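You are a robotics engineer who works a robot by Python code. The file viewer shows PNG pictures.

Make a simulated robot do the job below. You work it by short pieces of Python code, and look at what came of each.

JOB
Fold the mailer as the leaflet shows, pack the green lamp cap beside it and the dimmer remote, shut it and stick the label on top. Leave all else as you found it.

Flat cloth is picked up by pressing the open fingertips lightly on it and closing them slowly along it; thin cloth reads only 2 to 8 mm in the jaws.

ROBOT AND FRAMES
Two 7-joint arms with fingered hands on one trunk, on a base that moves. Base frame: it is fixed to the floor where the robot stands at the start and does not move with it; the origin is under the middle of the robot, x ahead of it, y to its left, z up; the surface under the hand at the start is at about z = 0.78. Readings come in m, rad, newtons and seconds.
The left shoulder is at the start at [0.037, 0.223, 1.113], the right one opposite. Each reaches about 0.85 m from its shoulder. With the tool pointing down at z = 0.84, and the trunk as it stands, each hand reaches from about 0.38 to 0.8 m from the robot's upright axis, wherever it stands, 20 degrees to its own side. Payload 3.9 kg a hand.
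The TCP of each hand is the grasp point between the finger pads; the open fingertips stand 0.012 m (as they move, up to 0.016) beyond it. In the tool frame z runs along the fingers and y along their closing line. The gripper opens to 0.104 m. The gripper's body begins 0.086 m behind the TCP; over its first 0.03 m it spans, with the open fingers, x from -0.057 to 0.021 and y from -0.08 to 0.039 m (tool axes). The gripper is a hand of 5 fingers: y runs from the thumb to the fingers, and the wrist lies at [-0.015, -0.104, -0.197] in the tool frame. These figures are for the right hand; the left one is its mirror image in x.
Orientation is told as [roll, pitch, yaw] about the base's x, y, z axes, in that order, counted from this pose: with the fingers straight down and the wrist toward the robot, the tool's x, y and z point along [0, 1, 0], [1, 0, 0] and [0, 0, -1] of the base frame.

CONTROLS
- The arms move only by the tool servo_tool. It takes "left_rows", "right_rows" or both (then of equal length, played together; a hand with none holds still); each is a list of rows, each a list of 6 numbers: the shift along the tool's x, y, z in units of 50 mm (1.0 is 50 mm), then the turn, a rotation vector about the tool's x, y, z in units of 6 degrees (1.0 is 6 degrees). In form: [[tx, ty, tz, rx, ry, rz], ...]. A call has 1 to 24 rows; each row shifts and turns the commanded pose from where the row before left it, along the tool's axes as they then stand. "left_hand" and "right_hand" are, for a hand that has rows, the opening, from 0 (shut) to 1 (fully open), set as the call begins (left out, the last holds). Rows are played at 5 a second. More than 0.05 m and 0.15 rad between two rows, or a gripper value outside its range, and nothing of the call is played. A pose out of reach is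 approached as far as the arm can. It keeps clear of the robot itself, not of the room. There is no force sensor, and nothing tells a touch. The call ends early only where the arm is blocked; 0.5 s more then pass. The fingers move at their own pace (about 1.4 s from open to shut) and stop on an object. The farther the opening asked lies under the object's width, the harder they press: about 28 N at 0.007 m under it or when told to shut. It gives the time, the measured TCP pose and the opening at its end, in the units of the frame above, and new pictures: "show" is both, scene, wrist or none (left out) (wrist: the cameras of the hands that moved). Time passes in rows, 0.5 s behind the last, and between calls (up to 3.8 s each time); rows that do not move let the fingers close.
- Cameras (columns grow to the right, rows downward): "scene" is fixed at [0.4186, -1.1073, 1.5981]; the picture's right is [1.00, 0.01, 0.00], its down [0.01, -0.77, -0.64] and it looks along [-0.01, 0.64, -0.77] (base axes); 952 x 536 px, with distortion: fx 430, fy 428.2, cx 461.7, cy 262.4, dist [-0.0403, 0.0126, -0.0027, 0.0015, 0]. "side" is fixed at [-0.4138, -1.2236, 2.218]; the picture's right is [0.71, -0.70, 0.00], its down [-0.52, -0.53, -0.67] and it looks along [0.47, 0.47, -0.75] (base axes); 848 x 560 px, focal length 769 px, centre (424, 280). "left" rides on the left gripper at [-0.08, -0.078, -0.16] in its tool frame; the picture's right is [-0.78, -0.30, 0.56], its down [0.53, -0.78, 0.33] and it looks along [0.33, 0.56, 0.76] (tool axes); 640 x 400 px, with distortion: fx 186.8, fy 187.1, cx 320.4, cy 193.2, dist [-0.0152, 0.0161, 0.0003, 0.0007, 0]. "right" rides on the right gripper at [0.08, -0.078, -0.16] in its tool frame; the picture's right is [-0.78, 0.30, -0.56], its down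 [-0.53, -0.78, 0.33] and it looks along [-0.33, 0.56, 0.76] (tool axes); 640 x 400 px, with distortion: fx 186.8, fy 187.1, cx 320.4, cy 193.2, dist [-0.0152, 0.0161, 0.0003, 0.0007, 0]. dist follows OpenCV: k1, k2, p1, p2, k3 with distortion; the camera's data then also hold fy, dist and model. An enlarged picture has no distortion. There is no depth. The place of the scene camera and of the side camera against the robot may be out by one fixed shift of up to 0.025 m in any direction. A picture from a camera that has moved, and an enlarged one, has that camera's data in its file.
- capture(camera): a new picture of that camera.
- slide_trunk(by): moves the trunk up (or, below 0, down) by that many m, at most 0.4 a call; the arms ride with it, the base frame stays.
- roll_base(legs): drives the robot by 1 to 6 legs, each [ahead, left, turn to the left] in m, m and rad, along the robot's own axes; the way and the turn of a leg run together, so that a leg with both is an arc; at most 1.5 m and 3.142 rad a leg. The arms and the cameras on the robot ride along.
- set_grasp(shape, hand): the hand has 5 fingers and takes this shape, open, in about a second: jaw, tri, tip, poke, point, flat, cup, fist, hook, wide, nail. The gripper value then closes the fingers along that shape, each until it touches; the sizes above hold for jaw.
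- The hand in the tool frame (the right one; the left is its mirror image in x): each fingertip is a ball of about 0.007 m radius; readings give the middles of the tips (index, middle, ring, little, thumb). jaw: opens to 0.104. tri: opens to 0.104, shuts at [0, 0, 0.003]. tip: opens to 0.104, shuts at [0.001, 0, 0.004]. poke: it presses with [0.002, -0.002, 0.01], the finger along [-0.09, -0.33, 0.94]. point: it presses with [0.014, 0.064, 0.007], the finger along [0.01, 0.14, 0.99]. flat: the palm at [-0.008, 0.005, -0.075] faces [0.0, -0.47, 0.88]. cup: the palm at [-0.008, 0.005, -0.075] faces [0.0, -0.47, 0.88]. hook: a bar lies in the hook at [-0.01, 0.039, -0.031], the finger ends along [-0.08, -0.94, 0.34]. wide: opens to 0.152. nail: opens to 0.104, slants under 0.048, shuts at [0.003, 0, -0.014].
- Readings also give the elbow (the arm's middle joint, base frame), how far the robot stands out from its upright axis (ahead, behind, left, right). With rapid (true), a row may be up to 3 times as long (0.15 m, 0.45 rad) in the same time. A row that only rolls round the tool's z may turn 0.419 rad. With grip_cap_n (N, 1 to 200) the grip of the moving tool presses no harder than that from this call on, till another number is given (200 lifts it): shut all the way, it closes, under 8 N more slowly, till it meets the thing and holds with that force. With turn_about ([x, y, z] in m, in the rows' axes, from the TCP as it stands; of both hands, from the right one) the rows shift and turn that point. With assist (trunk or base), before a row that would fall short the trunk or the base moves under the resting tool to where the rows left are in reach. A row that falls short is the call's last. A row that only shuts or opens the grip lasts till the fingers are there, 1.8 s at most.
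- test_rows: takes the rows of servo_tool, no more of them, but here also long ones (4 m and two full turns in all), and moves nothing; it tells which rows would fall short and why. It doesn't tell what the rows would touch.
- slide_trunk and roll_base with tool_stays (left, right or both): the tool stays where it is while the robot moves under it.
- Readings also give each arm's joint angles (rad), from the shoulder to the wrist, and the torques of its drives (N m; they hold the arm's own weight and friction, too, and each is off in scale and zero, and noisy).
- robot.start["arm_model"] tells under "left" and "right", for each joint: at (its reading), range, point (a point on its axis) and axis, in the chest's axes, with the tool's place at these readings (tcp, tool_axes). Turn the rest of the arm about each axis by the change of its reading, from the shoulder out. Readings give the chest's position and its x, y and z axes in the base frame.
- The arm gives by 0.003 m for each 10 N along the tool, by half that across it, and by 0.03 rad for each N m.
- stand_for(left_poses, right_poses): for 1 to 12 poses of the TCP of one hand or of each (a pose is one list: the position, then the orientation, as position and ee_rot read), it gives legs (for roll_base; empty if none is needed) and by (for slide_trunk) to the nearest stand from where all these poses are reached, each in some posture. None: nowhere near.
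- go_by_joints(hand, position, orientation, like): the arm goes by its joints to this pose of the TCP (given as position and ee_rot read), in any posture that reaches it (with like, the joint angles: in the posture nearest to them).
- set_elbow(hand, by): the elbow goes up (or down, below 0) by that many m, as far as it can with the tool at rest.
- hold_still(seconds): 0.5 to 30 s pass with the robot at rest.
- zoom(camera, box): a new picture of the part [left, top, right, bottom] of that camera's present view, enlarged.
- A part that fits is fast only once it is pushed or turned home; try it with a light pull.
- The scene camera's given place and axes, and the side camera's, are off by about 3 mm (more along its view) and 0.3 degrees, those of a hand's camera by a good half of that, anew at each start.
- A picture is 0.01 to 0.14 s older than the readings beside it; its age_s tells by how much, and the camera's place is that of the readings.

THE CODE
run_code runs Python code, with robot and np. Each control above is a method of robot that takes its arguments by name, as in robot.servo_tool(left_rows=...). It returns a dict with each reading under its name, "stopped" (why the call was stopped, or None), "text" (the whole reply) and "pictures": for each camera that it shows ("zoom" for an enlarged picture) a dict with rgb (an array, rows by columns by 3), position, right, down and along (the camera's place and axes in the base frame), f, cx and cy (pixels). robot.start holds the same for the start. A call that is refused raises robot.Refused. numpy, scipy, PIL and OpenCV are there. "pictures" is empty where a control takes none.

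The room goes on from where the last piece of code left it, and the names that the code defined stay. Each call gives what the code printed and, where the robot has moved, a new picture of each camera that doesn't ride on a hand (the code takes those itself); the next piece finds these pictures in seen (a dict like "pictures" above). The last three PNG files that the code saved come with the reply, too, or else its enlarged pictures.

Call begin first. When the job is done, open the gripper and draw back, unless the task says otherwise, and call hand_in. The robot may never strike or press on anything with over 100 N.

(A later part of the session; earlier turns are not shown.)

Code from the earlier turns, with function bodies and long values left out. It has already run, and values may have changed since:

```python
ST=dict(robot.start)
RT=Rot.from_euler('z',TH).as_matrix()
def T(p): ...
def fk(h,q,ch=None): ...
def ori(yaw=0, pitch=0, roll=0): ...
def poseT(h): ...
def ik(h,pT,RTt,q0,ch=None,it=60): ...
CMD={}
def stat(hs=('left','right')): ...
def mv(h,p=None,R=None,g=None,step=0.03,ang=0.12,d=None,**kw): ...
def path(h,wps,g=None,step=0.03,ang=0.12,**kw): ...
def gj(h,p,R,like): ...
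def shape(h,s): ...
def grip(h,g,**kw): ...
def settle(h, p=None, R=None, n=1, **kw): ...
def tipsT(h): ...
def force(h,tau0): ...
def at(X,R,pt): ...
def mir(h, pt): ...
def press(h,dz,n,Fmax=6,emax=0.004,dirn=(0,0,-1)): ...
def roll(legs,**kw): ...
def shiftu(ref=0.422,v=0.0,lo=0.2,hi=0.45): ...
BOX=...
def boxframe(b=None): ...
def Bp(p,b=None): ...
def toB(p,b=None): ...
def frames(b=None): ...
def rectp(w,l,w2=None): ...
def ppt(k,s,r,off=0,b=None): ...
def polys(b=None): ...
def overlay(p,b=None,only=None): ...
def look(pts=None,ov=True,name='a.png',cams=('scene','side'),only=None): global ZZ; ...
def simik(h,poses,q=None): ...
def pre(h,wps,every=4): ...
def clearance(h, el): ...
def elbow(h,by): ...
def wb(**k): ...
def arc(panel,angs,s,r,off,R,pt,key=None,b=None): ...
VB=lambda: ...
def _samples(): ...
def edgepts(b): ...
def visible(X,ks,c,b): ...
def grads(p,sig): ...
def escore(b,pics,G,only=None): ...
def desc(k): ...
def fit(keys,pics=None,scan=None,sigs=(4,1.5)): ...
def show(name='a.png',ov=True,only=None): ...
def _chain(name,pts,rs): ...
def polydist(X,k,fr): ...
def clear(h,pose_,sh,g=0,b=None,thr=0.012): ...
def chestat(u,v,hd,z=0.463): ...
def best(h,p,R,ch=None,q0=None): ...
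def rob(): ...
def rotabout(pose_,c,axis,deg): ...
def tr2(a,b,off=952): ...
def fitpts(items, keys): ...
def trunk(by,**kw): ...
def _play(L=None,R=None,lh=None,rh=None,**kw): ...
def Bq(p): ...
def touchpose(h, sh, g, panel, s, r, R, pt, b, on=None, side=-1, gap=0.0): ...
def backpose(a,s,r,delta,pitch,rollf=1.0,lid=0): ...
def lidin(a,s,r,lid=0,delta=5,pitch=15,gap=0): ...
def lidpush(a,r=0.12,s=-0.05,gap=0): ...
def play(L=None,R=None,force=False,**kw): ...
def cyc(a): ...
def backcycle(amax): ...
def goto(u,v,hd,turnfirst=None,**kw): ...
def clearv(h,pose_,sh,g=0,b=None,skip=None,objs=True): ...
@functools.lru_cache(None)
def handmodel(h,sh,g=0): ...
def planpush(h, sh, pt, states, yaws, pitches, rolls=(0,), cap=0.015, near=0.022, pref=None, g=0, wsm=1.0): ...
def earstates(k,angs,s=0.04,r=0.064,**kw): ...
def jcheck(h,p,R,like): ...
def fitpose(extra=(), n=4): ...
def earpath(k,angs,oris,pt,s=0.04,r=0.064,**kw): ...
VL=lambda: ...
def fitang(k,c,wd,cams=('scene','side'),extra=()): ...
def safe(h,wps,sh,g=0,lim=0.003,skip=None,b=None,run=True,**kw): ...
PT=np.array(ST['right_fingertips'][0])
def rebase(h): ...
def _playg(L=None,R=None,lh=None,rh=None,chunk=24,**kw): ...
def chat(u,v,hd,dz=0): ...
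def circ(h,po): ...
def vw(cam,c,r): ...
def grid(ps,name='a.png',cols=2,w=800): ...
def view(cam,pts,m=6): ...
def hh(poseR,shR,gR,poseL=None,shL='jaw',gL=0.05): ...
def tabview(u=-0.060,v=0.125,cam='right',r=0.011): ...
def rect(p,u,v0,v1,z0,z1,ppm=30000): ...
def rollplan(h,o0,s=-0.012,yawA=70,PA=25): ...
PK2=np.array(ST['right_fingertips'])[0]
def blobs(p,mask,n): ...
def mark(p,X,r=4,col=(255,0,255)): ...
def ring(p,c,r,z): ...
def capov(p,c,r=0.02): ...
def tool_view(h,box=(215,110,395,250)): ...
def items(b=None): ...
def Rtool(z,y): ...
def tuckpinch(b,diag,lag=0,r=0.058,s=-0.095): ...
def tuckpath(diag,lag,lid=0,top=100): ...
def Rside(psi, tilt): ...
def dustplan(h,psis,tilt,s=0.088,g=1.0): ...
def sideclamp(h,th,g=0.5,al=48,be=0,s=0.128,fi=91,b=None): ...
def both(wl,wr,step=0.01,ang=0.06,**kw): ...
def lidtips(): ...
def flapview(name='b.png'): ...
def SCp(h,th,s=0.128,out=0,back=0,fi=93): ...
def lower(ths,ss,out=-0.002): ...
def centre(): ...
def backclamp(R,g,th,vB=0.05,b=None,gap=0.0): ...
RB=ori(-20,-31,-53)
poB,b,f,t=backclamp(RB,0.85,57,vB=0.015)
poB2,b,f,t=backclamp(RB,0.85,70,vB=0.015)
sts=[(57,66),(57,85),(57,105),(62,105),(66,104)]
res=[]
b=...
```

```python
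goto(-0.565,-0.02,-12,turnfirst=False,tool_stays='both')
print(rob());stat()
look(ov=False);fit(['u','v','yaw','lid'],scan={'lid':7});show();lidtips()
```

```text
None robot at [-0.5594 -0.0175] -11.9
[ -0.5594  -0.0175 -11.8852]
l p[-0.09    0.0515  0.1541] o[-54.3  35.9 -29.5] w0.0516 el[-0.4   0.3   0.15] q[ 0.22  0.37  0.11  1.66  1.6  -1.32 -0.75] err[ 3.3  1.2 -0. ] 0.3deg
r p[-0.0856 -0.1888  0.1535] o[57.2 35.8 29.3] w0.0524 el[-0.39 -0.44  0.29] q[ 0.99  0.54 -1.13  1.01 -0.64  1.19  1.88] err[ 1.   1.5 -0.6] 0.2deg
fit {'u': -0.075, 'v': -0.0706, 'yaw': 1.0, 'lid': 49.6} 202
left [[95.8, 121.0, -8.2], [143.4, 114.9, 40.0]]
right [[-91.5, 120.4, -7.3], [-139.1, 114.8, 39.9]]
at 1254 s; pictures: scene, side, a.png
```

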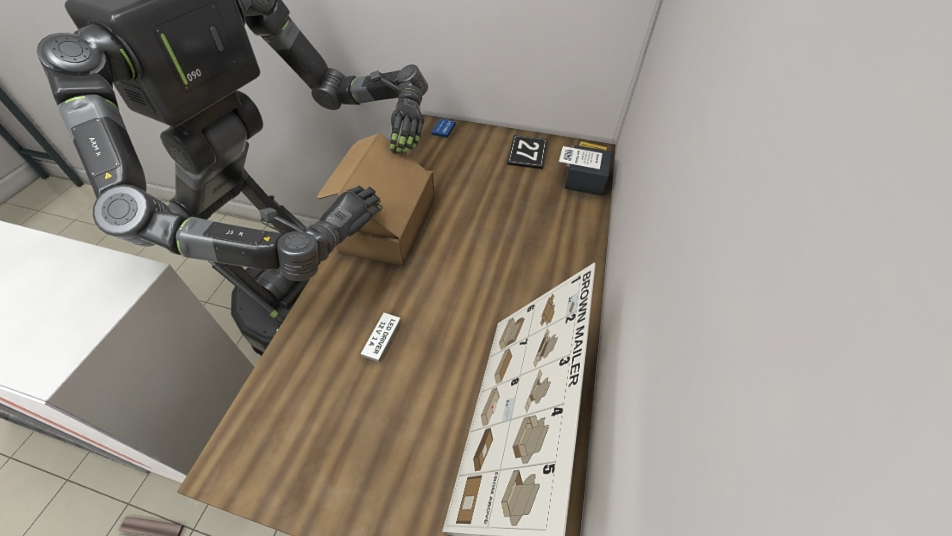

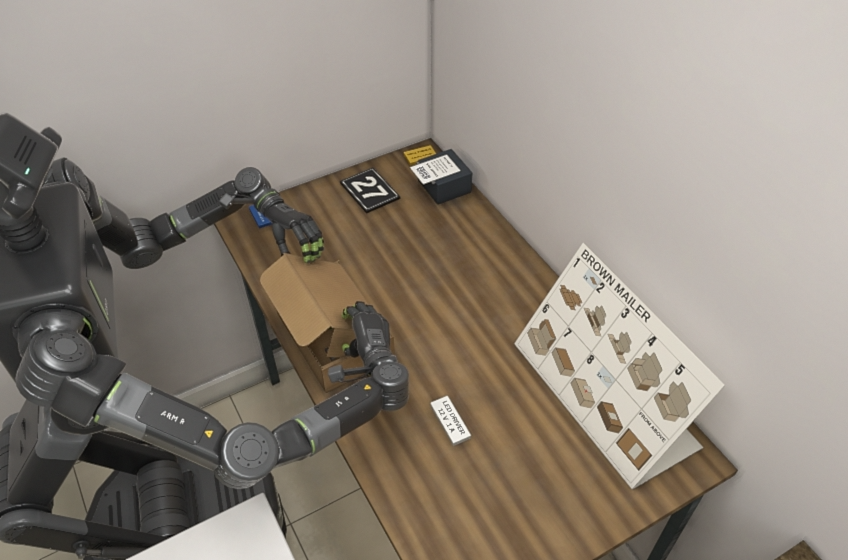

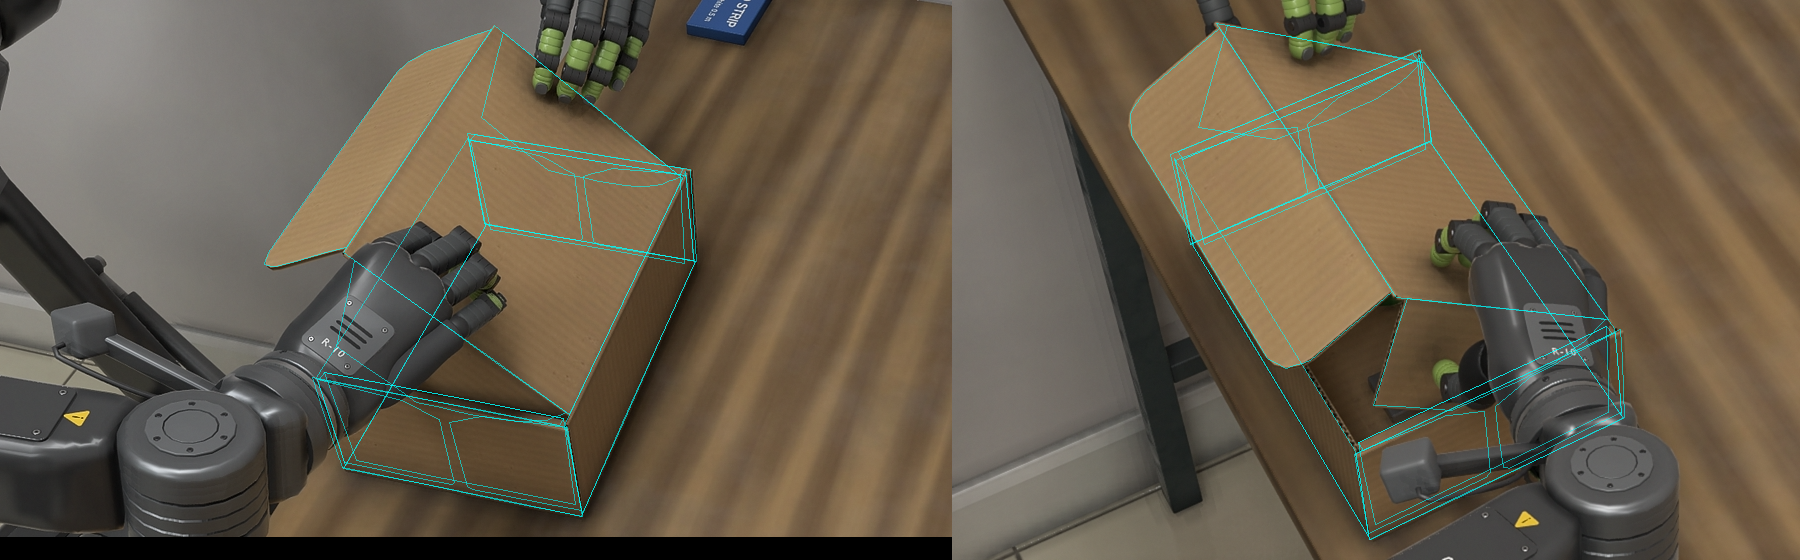

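```python
items()
o,a,d,n=frames()['lid']
BC=lambda th,gap=0.0: backclamp(RB,0.85,th,vB=0.015,gap=gap)[0]
w1=(CMD['left'][0]-0.025*n+0.02*a,CMD['left'][1])
pa=BC(49.6,0.008);pb=(pa[0]+[0.02,0.02,0.06],RB)
wl=[w1,((-0.03,0.07,0.21),ori(-35,5,-45)),pb]
pre('left',wl+[pa,BC(57),BC(70)],every=5);print(hh(poseT('right'),'jaw',0.5,pa,'jaw',0.85),hh(poseT('right'),'jaw',0.5,pb,'jaw',0.85))
safe('left',wl,'jaw',0.5,chunk=4)
grip('left',0.85);rebase('left')
safe('left',[pa],'jaw',0.85,step=0.02,chunk=4)
stat()
look(ov=False);fit(['u','v','yaw','lid'],scan={'lid':7});show()
def lt():
    o,a,d,n=frames()['lid'];oB,aB,dB,nB=frames()['B'];t=tipsT('left')
    print('thumb',((t[4]-o)@np.c_[a,d,n]*1000).round(1),'fingers',((t[:4]-oB)@np.c_[aB,dB,nB]*1000).round(1).tolist())
lt()
```

```text
0 [ 0.23  0.38  0.12  1.66  1.61 -1.33 -0.73] e0.000 el [-0.39  0.3   0.15] wr [-0.1   0.27  0.24]
5 [ 0.43  0.49  0.01  1.6   1.46 -1.38 -0.18] e0.000 el [-0.34  0.32  0.19] wr [-0.06  0.27  0.3 ]
10 [ 0.71  0.42 -0.22  1.4   1.24 -1.49  0.42] e0.000 el [-0.27  0.28  0.22] wr [-0.01  0.19  0.34]
15 [ 0.8   0.27 -0.34  1.17  1.11 -1.48  0.68] e0.000 el [-0.25  0.23  0.23] wr [0.02 0.12 0.3 ]
18 [ 0.71  0.25 -0.36  1.13  1.09 -1.38  0.61] e0.000 el [-0.27  0.22  0.21] wr [0.01 0.11 0.24]
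(106, 'index_tip', 'thumb_tip') (129, 'ring', 'index_tip')
rebase left [ 1.2 -1.2  0.2] [-0.03  0.19 -0.31]
l p[-0.01   -0.0589  0.1361] o[-19.8 -31.1 -53.1] w0.0872 el[-0.26  0.23  0.22] q[ 0.76  0.26 -0.35  1.17  1.11 -1.45  0.67] err[0.5 0.5 0.6] 0.3deg
r p[-0.0856 -0.1893  0.1534] o[57.2 35.9 29.4] w0.0524 el[-0.39 -0.44  0.29] q[ 0.99  0.54 -1.13  1.02 -0.64  1.19  1.88] err[ 1.1  1.  -0.7] 0.1deg
fit {'u': -0.0751, 'v': -0.0705, 'yaw': 1.1, 'lid': 49.6} 187
thumb [ 25.2  95.2 -15.3] fingers [[-12.4, 109.8, -20.9], [-0.8, 98.1, -17.5], [13.8, 89.3, -16.8], [35.3, 86.3, -21.6]]
at 1264 s; pictures: scene, side, a.png
```

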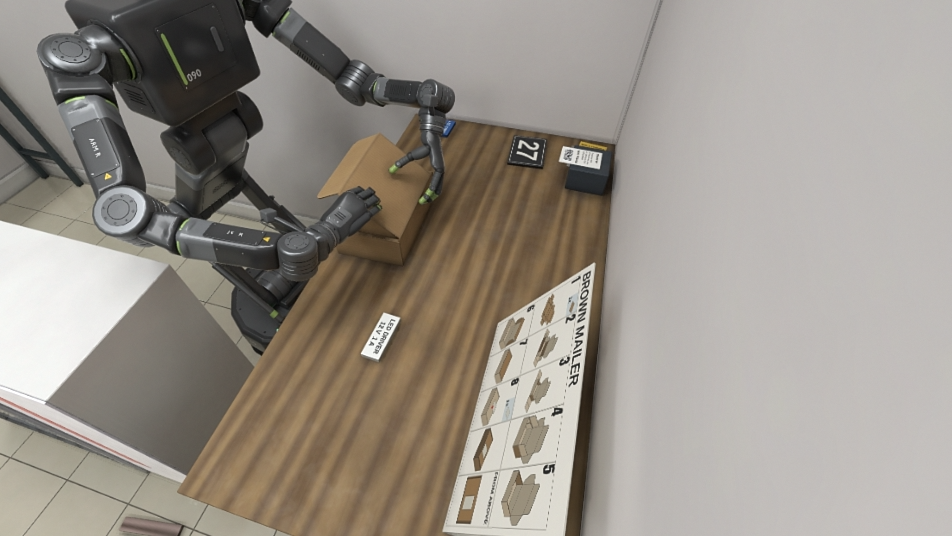

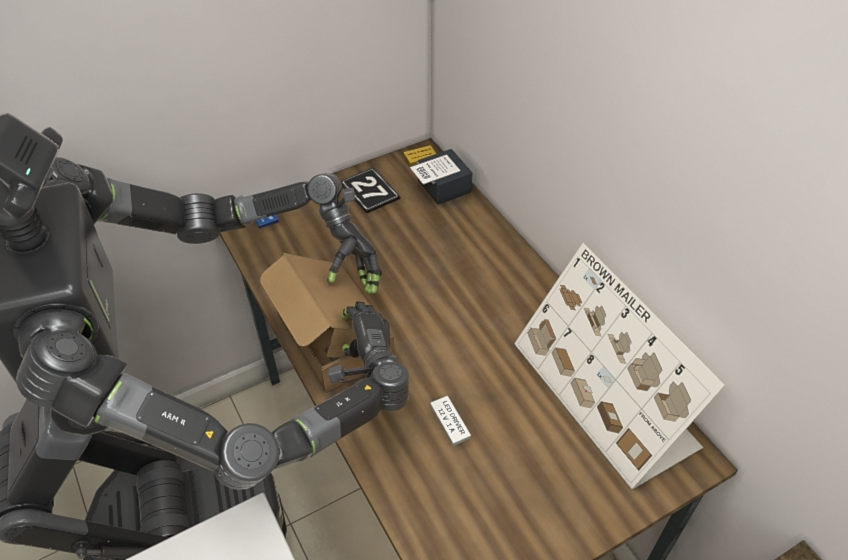

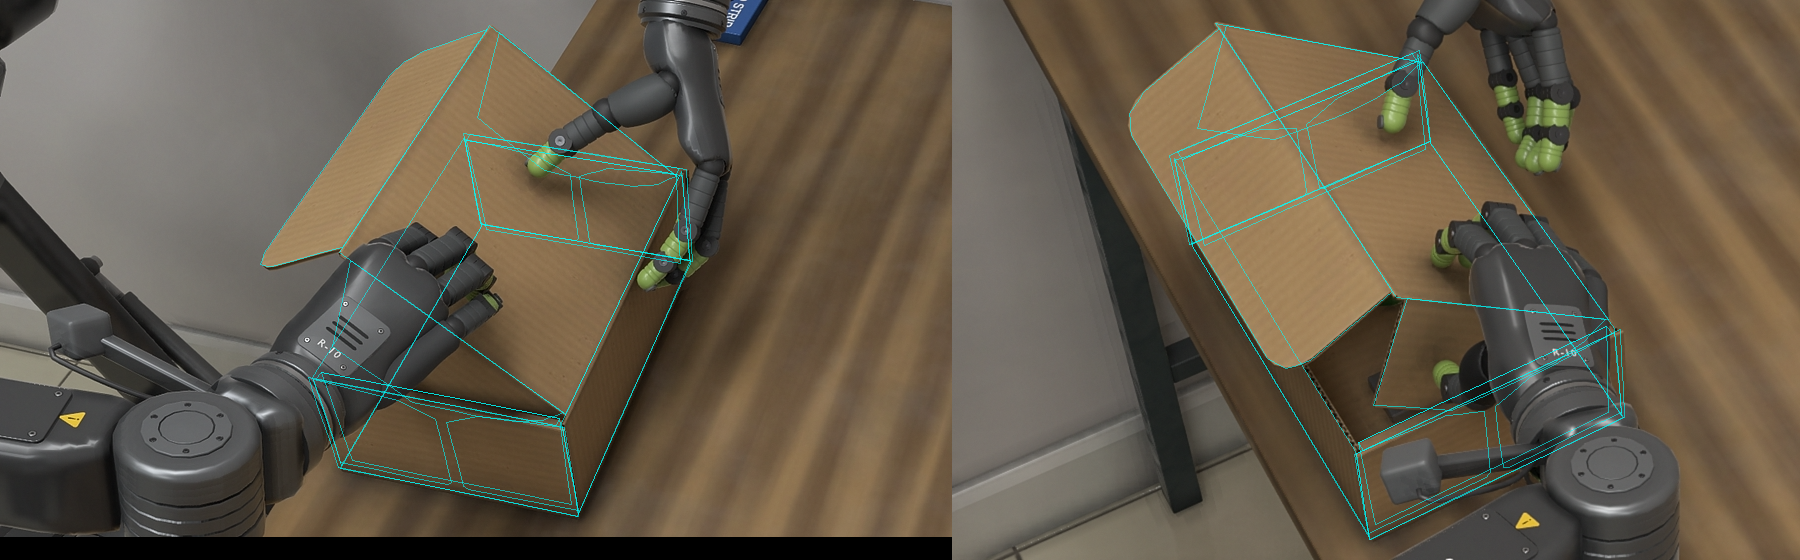

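```python
path('left',[BC(50),BC(56.5)],step=0.004)
o,a,d,n=frames()['lid']
mv('right',d=-0.015*n-0.06*a,step=0.02,chunk=4)
BOX['lid']=55;look(ov=False);fit(['u','v','yaw','lid','tuck'],scan={'lid':5});show();lt();stat()
RP=ori(15,12,35)
TP=lambda th,ps,gap=0.0,r=0.05,s=0.012: at(ppt('tuck',s,r,-0.0068-gap,wb(lid=th,tuck=ps)),RP,PT)
pp=(TP(55,66,0.05)[0]+[0,-0.10,0.0],RP)
pre('right',[((-0.17,-0.28,0.17),ori(35,20,35)),pp,TP(55,66,0.015),TP(57,105),TP(66,104)],every=3)
```

```text
fit {'u': -0.0758, 'v': -0.0694, 'yaw': 1.5, 'lid': 56.8, 'tuck': 65.7} 162
thumb [24.5 87.7 -7.8] fingers [[-12.7, 91.1, -13.0], [-1.1, 79.4, -9.6], [13.2, 70.7, -10.1], [35.0, 67.6, -13.9]]
l p[-0.0181 -0.0577  0.1174] o[-19.7 -31.4 -53.1] w0.0874 el[-0.27  0.23  0.21] q[ 0.72  0.26 -0.35  1.19  1.1  -1.43  0.66] err[ 0.3  1.7 -0.4] 0.5deg
r p[-0.0763 -0.2496  0.1651] o[57.2 35.8 29.3] w0.0524 el[-0.38 -0.44  0.3 ] q[ 1.05  0.55 -1.11  0.82 -0.62  1.37  1.84] err[-0.3  0.4 -0.6] 0.2deg
0 [ 1.    0.69 -1.12  1.06 -0.63  1.22  1.96] e0.000 el [-0.42 -0.48  0.31] wr [-0.12 -0.47  0.25]
3 [ 0.93  1.06 -1.2   1.6  -0.71  0.83  2.33] e0.000 el [-0.51 -0.54  0.34] wr [-0.22 -0.47  0.28]
6 [ 1.05  1.22 -1.44  2.05 -1.09  0.37  2.9 ] e0.000 el [-0.55 -0.56  0.38] wr [-0.3 -0.4  0.3]
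9 [ 1.89  0.96 -2.51  2.31 -0.54 -0.3   2.65] e0.000 el [-0.46 -0.53  0.49] wr [-0.35 -0.32  0.31]
12 [ 1.75  0.64 -2.43  2.27 -0.43 -0.57  2.67] e0.000 el [-0.37 -0.48  0.47] wr [-0.34 -0.24  0.28]
15 [ 1.52  0.61 -2.35  2.04 -0.59 -0.51  2.72] e0.000 el [-0.36 -0.47  0.41] wr [-0.31 -0.24  0.21]
at 1268 s; pictures: scene, side, a.png
```

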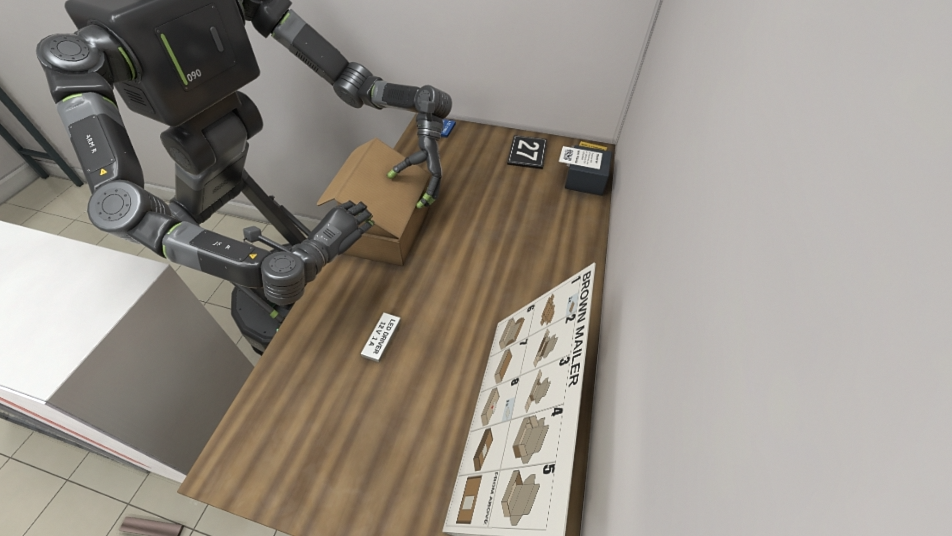

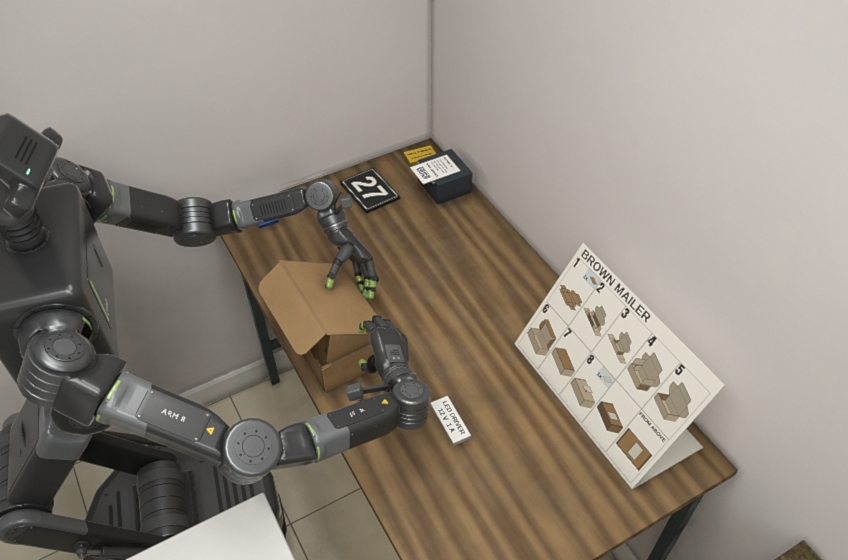

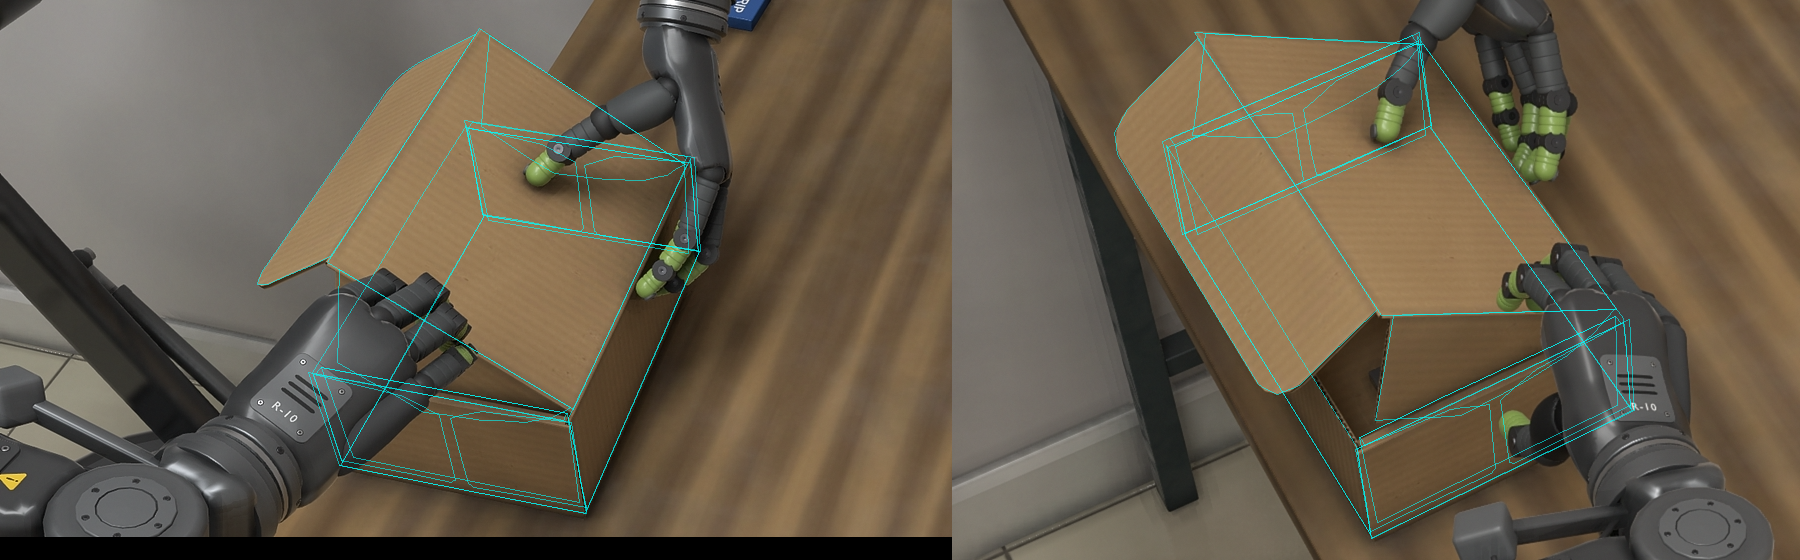

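```python
safe('right',[((-0.2,-0.29,0.19),ori(45,35,38))],'jaw',0.5,chunk=4)
shape('right','point');stat(('right',))
pp=((-0.26,-0.22,0.16),RP)
q=jcheck('right',pp[0],RP,[0.4,1.1,-0.9,2.2,0.5,-0.4,0.9])
```

```text
r p[-0.2004 -0.2879  0.1892] o[45.  35.  37.9] w0.0001 el[-0.52 -0.53  0.32] q[ 0.78  1.03 -1.03  1.49 -0.46  1.11  1.96] err[-0.4  2.1 -0.8] 0.2deg
[ 0.76  1.3  -1.25  2.23  1.36 -0.31  0.44] 0.0002
[-0.2  -0.29  0.19] el [-0.52 -0.53  0.32] wr [-0.23 -0.5   0.25]
[-0.17 -0.27  0.24] el [-0.53 -0.54  0.33] wr [-0.24 -0.48  0.26]
[-0.15 -0.26  0.26] el [-0.54 -0.54  0.33] wr [-0.26 -0.46  0.26]
[-0.13 -0.27  0.26] el [-0.55 -0.55  0.34] wr [-0.28 -0.44  0.27]
[-0.14 -0.26  0.23] el [-0.56 -0.55  0.35] wr [-0.3  -0.41  0.27]
[-0.19 -0.25  0.19] el [-0.57 -0.56  0.36] wr [-0.33 -0.39  0.28]
[-0.26 -0.22  0.16] el [-0.58 -0.56  0.37] wr [-0.36 -0.38  0.29]
at 1272 s; pictures: scene, side
```

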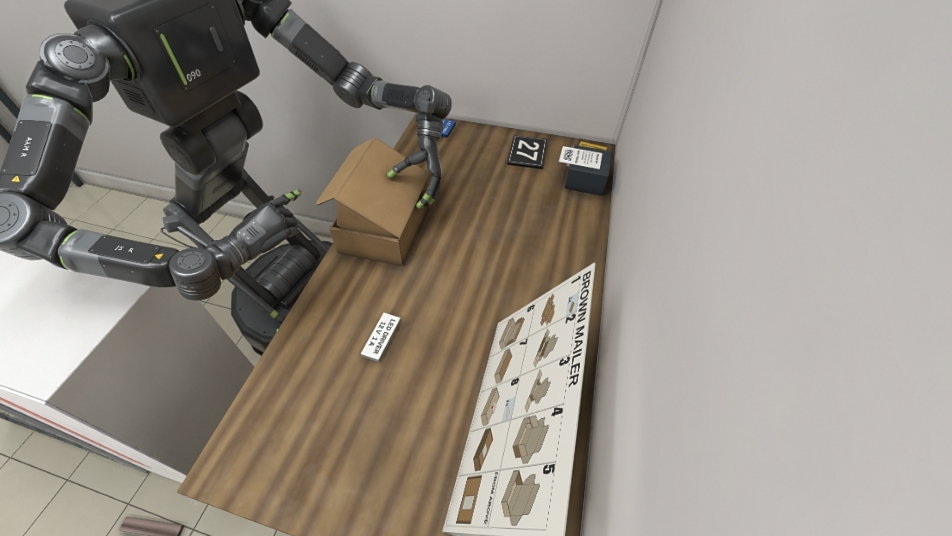

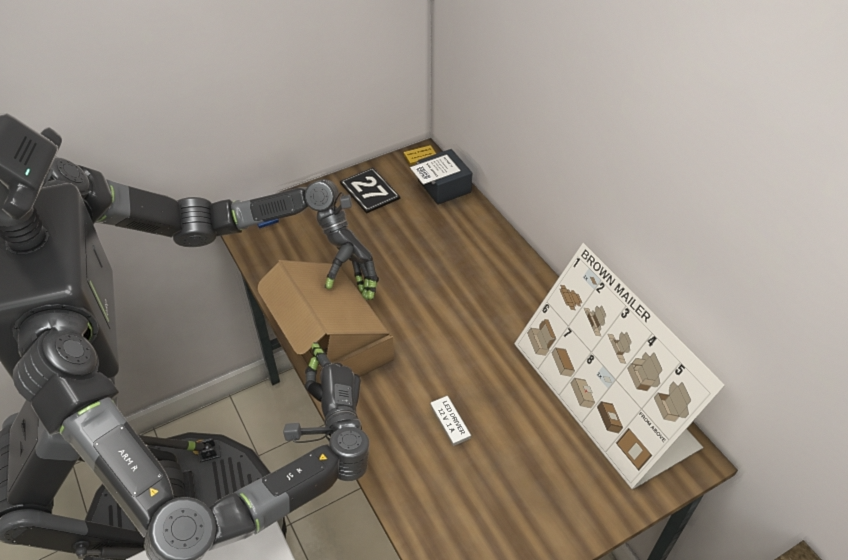

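```python
p1=np.array((-0.26,-0.24,0.17));q1,e,_=ik('right',p1,RP,[0.5,1.15,-0.95,2.2,0.9,-0.4,0.7]);q0=np.array(ST['right_joint angles']);print(q1.round(2))
cl=[]
for t in np.linspace(0,1,11):
    a_,B_,pts,_=fk('right',q0+(q1-q0)*t);cl.append(round(clearv('right',(T(a_),RT.T@B_),'point',0)*1000))
print(cl)
if min(cl)>25:
    gj('right',p1,RP,q1)
    CMD['right']=poseT('right')
    wr=[((-0.27,-0.13,0.16),RP),TP(56.8,66,0.02)]
    pre('right',wr+[TP(57,105),TP(66,104)],every=3)
    safe('right',wr,'point',0,chunk=3);rebase('right');stat()
```

```text
[ 0.66  1.35 -1.1   2.21  1.59 -0.34  0.22]
[78, 99, 127, 145, 153, 154, 144, 124, 88, 56, 46]
r p[-0.2603 -0.2406  0.1701] o[15.3 12.1 35.1] w0.0001 el[-0.6  -0.56  0.38] q[ 0.66  1.34 -1.09  2.21  1.59 -0.35  0.21] err[0. 0. 0.] 0.0deg
0 [ 0.65  1.28 -1.11  2.25  1.32 -0.36  0.47] e0.000 el [-0.59 -0.56  0.36] wr [-0.36 -0.37  0.3 ]
3 [ 0.52  1.02 -1.02  2.35  0.74 -0.6   0.94] e0.000 el [-0.55 -0.52  0.28] wr [-0.37 -0.29  0.29]
6 [ 0.56  0.78 -1.07  2.18  0.66 -0.67  0.93] e0.000 el [-0.51 -0.48  0.24] wr [-0.32 -0.24  0.26]
8 [ 0.52  0.74 -1.12  2.04  0.65 -0.56  0.86] e0.000 el [-0.51 -0.47  0.23] wr [-0.31 -0.24  0.21]
rebase right [-0.   0.6  0.3] [ 0.04  0.1  -0.06]
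l p[-0.0191 -0.0585  0.1177] o[-19.8 -31.3 -53. ] w0.0865 el[-0.27  0.23  0.21] q[ 0.72  0.26 -0.35  1.18  1.1  -1.43  0.66] err[-0.9 -0.2  0.2] 0.2deg
r p[-0.2432 -0.0848  0.1536] o[14.9 11.9 35.1] w0.0001 el[-0.5  -0.5   0.27] q[ 0.7   0.85 -1.21  2.28  0.56 -0.67  1.14] err[0.8 0.7 0.1] 0.0deg
at 1282 s; pictures: scene, side
```

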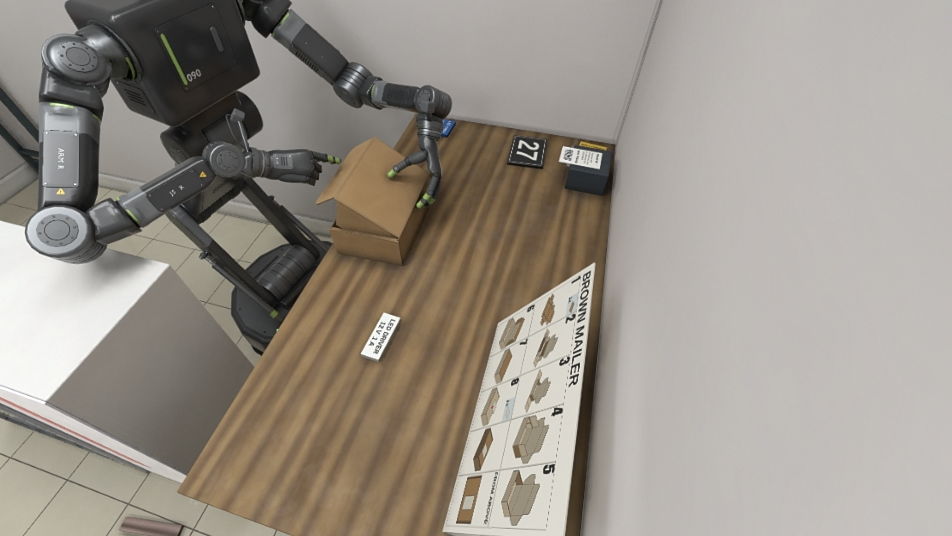

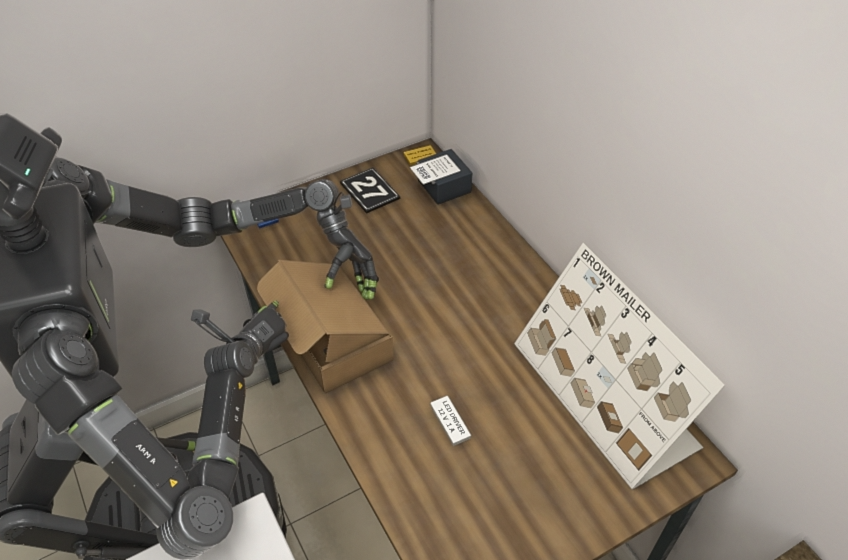

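```python
elbow('right',0.05)
path('right',[TP(57,66,0.005,r=0.058)]+[TP(57,ps,0,r=r) for ps,r in((68,.058),(76,.056),(84,.054),(92,.052))],step=0.006,chunk=6)
def tk():
    o,a,d,n=frames()['tuck'];print('idx',((tipsT('right')[0]-o)@np.c_[a,d,n]*1000).round(1),'tuck tip in B',(toB(ppt('tuck',0,0.08))*1000).round(1))
BOX.update(tuck=88,lid=58);look(ov=False);fit(['u','v','yaw','lid','tuck'],scan={'lid':6,'tuck':15});show();lt();tk();stat()
```

```text
None
r p[-0.2434 -0.0844  0.1533] o[14.9 11.9 35.1] w0.0001 el[-0.47 -0.51  0.31] q[ 0.96  0.89 -1.52  2.28  0.39 -0.58  1.43] err[ 0.6  1.1 -0.2] 0.0deg
fit {'u': -0.0738, 'v': -0.0697, 'yaw': 1.6, 'lid': 58.6, 'tuck': 91.2} 138
thumb [24.7 89.3 -8.9] fingers [[-13.2, 91.8, -10.2], [-0.2, 79.7, -7.5], [12.7, 71.4, -7.6], [34.5, 68.4, -11.5]]
idx [12.9 48.1 -8.1] tuck tip in B [-99.1   0.  103.5]
l p[-0.0189 -0.0583  0.1178] o[-19.7 -31.  -52.8] w0.0867 el[-0.27  0.23  0.21] q[ 0.72  0.26 -0.35  1.18  1.1  -1.42  0.66] err[-0.7 -0.1  0.3] 0.3deg
r p[-0.2174 -0.0843  0.117 ] o[14.9 12.1 35.2] w0.0959 el[-0.46 -0.5   0.3 ] q[ 0.95  0.83 -1.56  2.13  0.36 -0.48  1.42] err[2.3 1.2 0.3] 0.2deg
at 1286 s; pictures: scene, side, a.png
```

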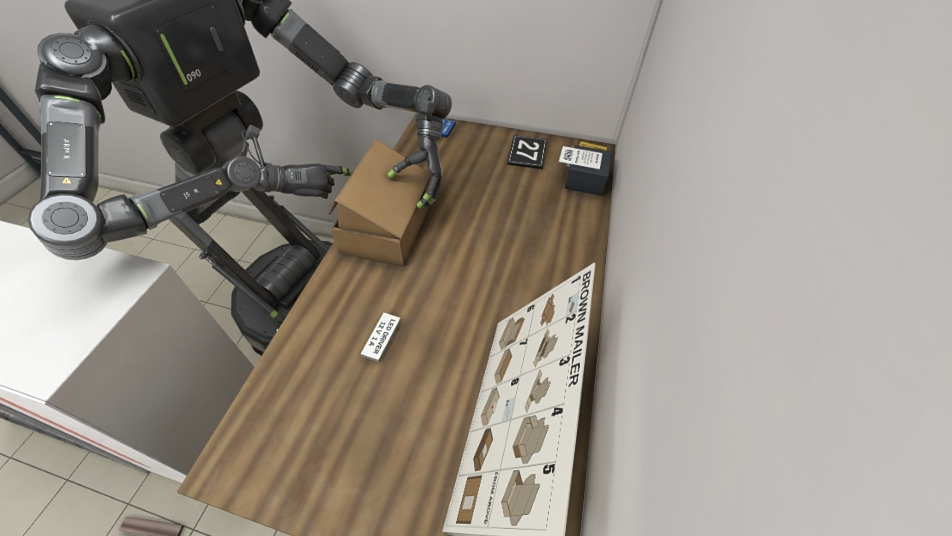

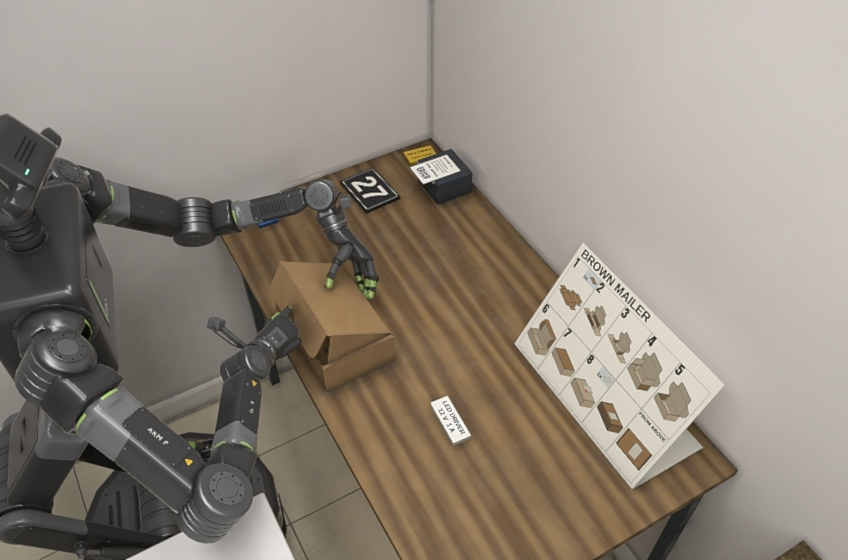

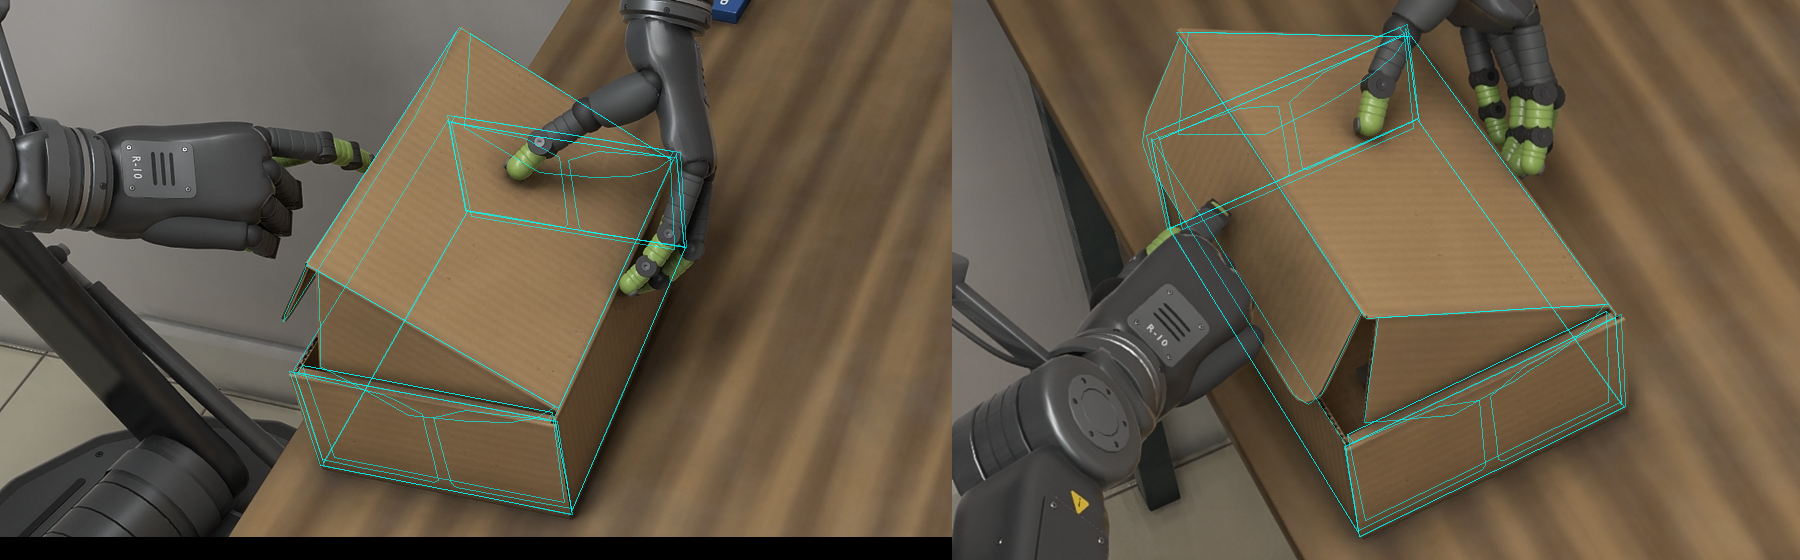

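```python
def tkmove(th,ps,r0,r1,**kw):
    d=ppt('tuck',0,r1,-0.008,wb(lid=th,tuck=ps))-ppt('tuck',0,r0,-0.008);print((d*1000).round(1));return (CMD['right'][0]+d,CMD['right'][1])
path('right',[tkmove(58.6,104.5,0.048,0.048)],step=0.004)
BOX.update(tuck=103);look(ov=False);fit(['u','v','yaw','lid','tuck'],scan={'lid':4,'tuck':8});show();lt();tk();stat()
grid([vw('scene',(-0.085,-0.11,0.1),0.05),view('right',np.vstack([polys()['tuck'],polys()['F']]),5)],'b.png',2,800)
```

```text
[ 9.5  0.3 -6. ]
fit {'u': -0.0733, 'v': -0.07, 'yaw': 1.3, 'lid': 58.2, 'tuck': 104.2} 184
thumb [25.8 89.  -8.9] fingers [[-11.9, 92.2, -11.0], [1.0, 80.1, -8.2], [15.5, 70.2, -7.1], [35.8, 68.7, -12.1]]
idx [12.7 47.6 -7.4] tuck tip in B [-82.3  -0.   97.6]
l p[-0.0177 -0.0577  0.1182] o[-19.8 -30.9 -52.9] w0.0874 el[-0.27  0.23  0.21] q[ 0.72  0.26 -0.35  1.18  1.1  -1.42  0.65] err[0.5 0.5 0.7] 0.3deg
r p[-0.2092 -0.0859  0.1105] o[15.1 12.5 35.1] w0.0001 el[-0.45 -0.5   0.3 ] q[ 0.95  0.81 -1.56  2.09  0.37 -0.45  1.4 ] err[ 1.1 -0.6 -0.1] 0.5deg
at 1287 s; pictures: scene, side, a.png, b.png
```

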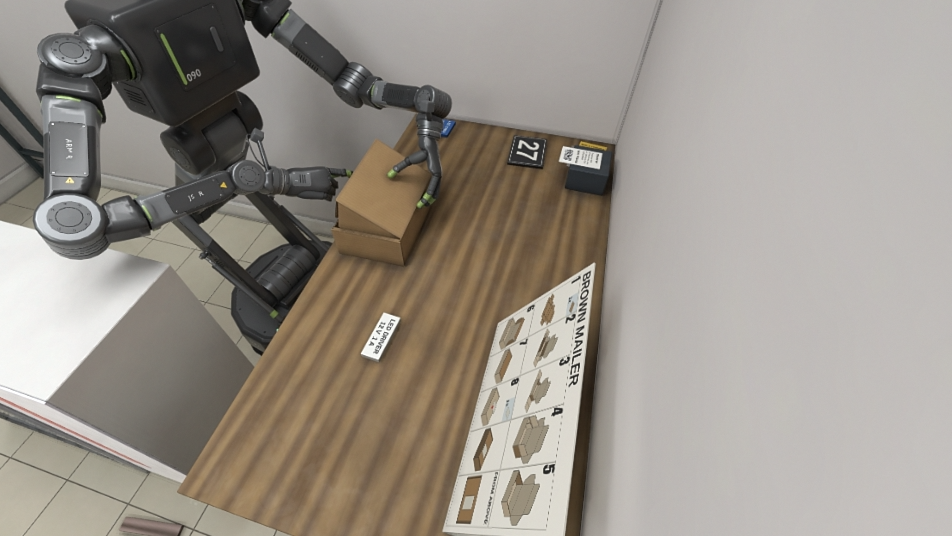

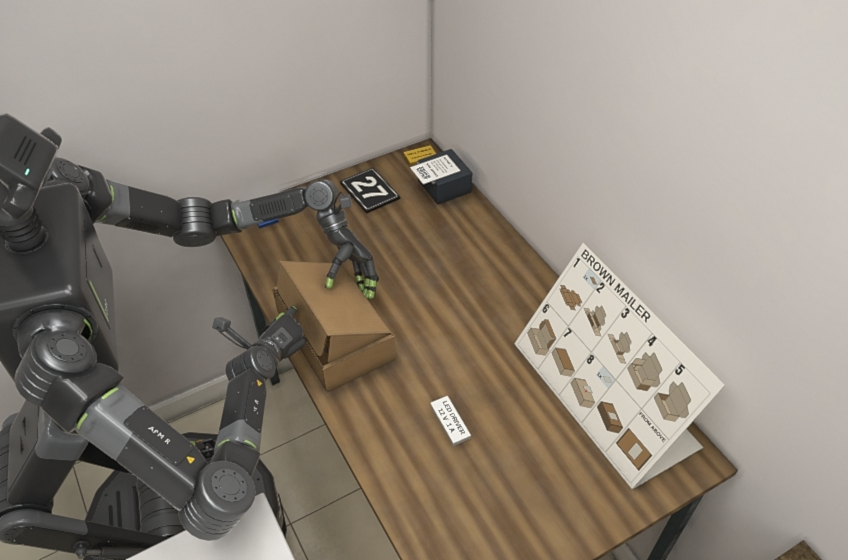

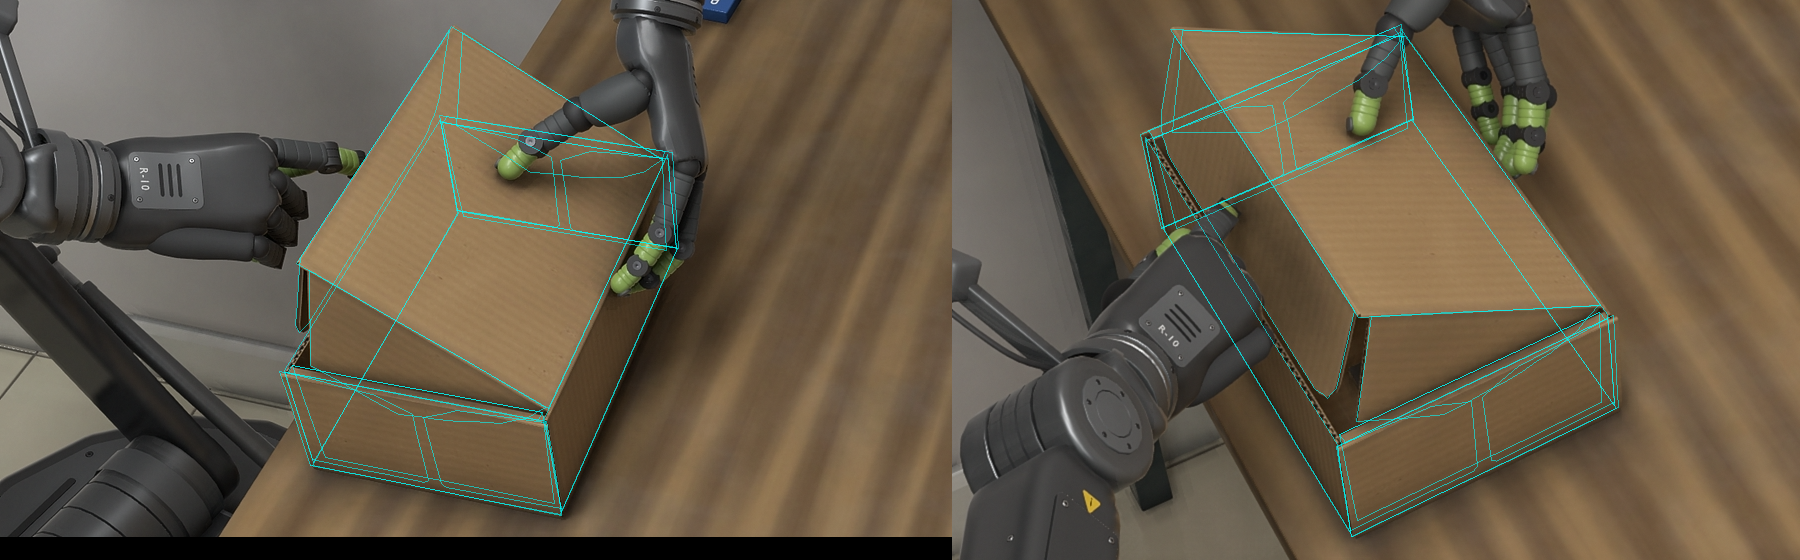

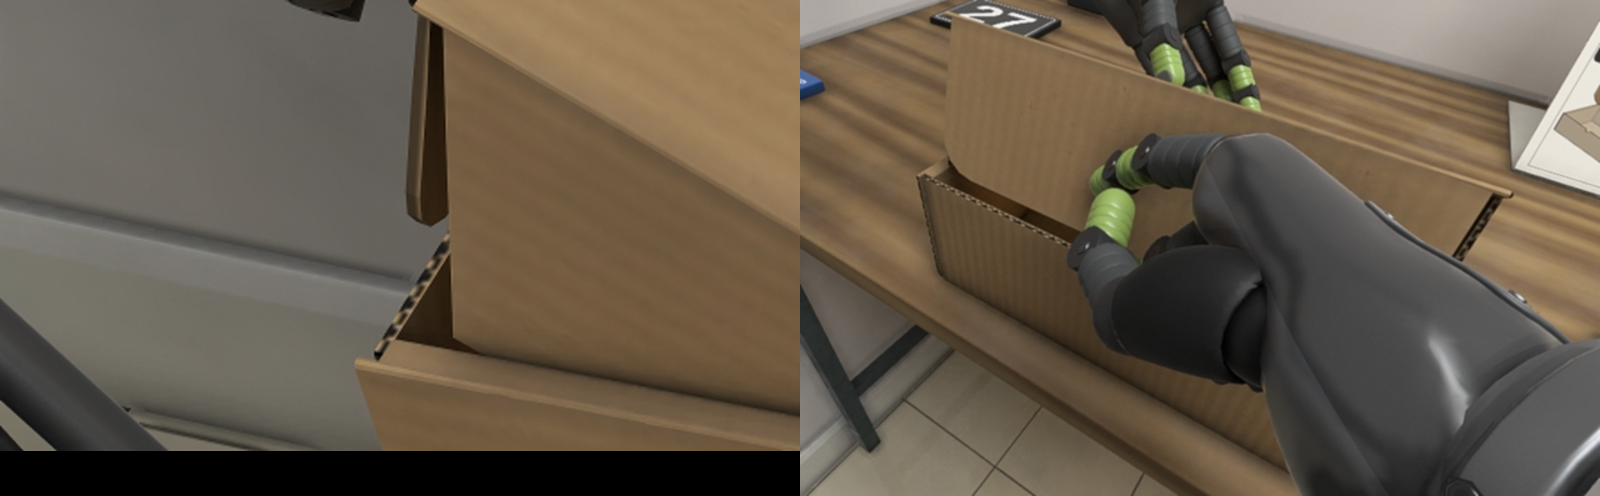

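```python
L0=CMD['left'][0].copy();th0=58.0
wl=[(L0+(BC(t)[0]-BC(56.8)[0])*[0,0,1],RB) for t in(59.5,62,64.5,67)]
wr=[tkmove(t,104.5,0.0476,0.0476) for t in(60,62.3,64.6,67)]
print(clear('right',wr[-1],'point',0,wb(lid=67,tuck=104.5),thr=0.02))
both(wl,wr,step=0.004)
BOX.update(lid=67,tuck=104);look(ov=False);fit(['u','v','yaw','lid','tuck'],scan={'lid':5,'tuck':6});show();lt();tk();stat()
grid([vw('scene',(-0.085,-0.11,0.1),0.05),view('right',np.vstack([polys()['tuck'],polys()['F']]),5)],'b.png',2,800)
```

```text
[-1.  -0.  -5.3]
[ -2.4  -0.1 -12. ]
[ -3.5  -0.1 -18.8]
[ -4.3  -0.1 -25.9]
tuck/index_tip:1 F/index_tip:7
fit {'u': -0.0732, 'v': -0.0702, 'yaw': 1.3, 'lid': 65.8, 'tuck': 108.2} 188
thumb [25.9 80.6 -6.7] fingers [[-11.1, 77.1, -11.8], [2.2, 65.8, -8.9], [15.7, 55.4, -8.2], [36.7, 53.7, -12.8]]
idx [ 12.5  50.3 -11.2] tuck tip in B [-76.5   0.   74.8]
l p[-0.0167 -0.0572  0.103 ] o[-19.5 -30.8 -52.7] w0.0882 el[-0.27  0.22  0.21] q[ 0.71  0.26 -0.35  1.15  1.1  -1.4   0.62] err[1.5 1.  2.1] 0.5deg
r p[-0.2126 -0.0848  0.0858] o[14.9 12.3 35.2] w0.0959 el[-0.46 -0.49  0.28] q[ 0.88  0.8  -1.55  2.04  0.32 -0.42  1.4 ] err[1.9 0.6 1.1] 0.3deg
at 1290 s; pictures: scene, side, a.png, b.png
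```

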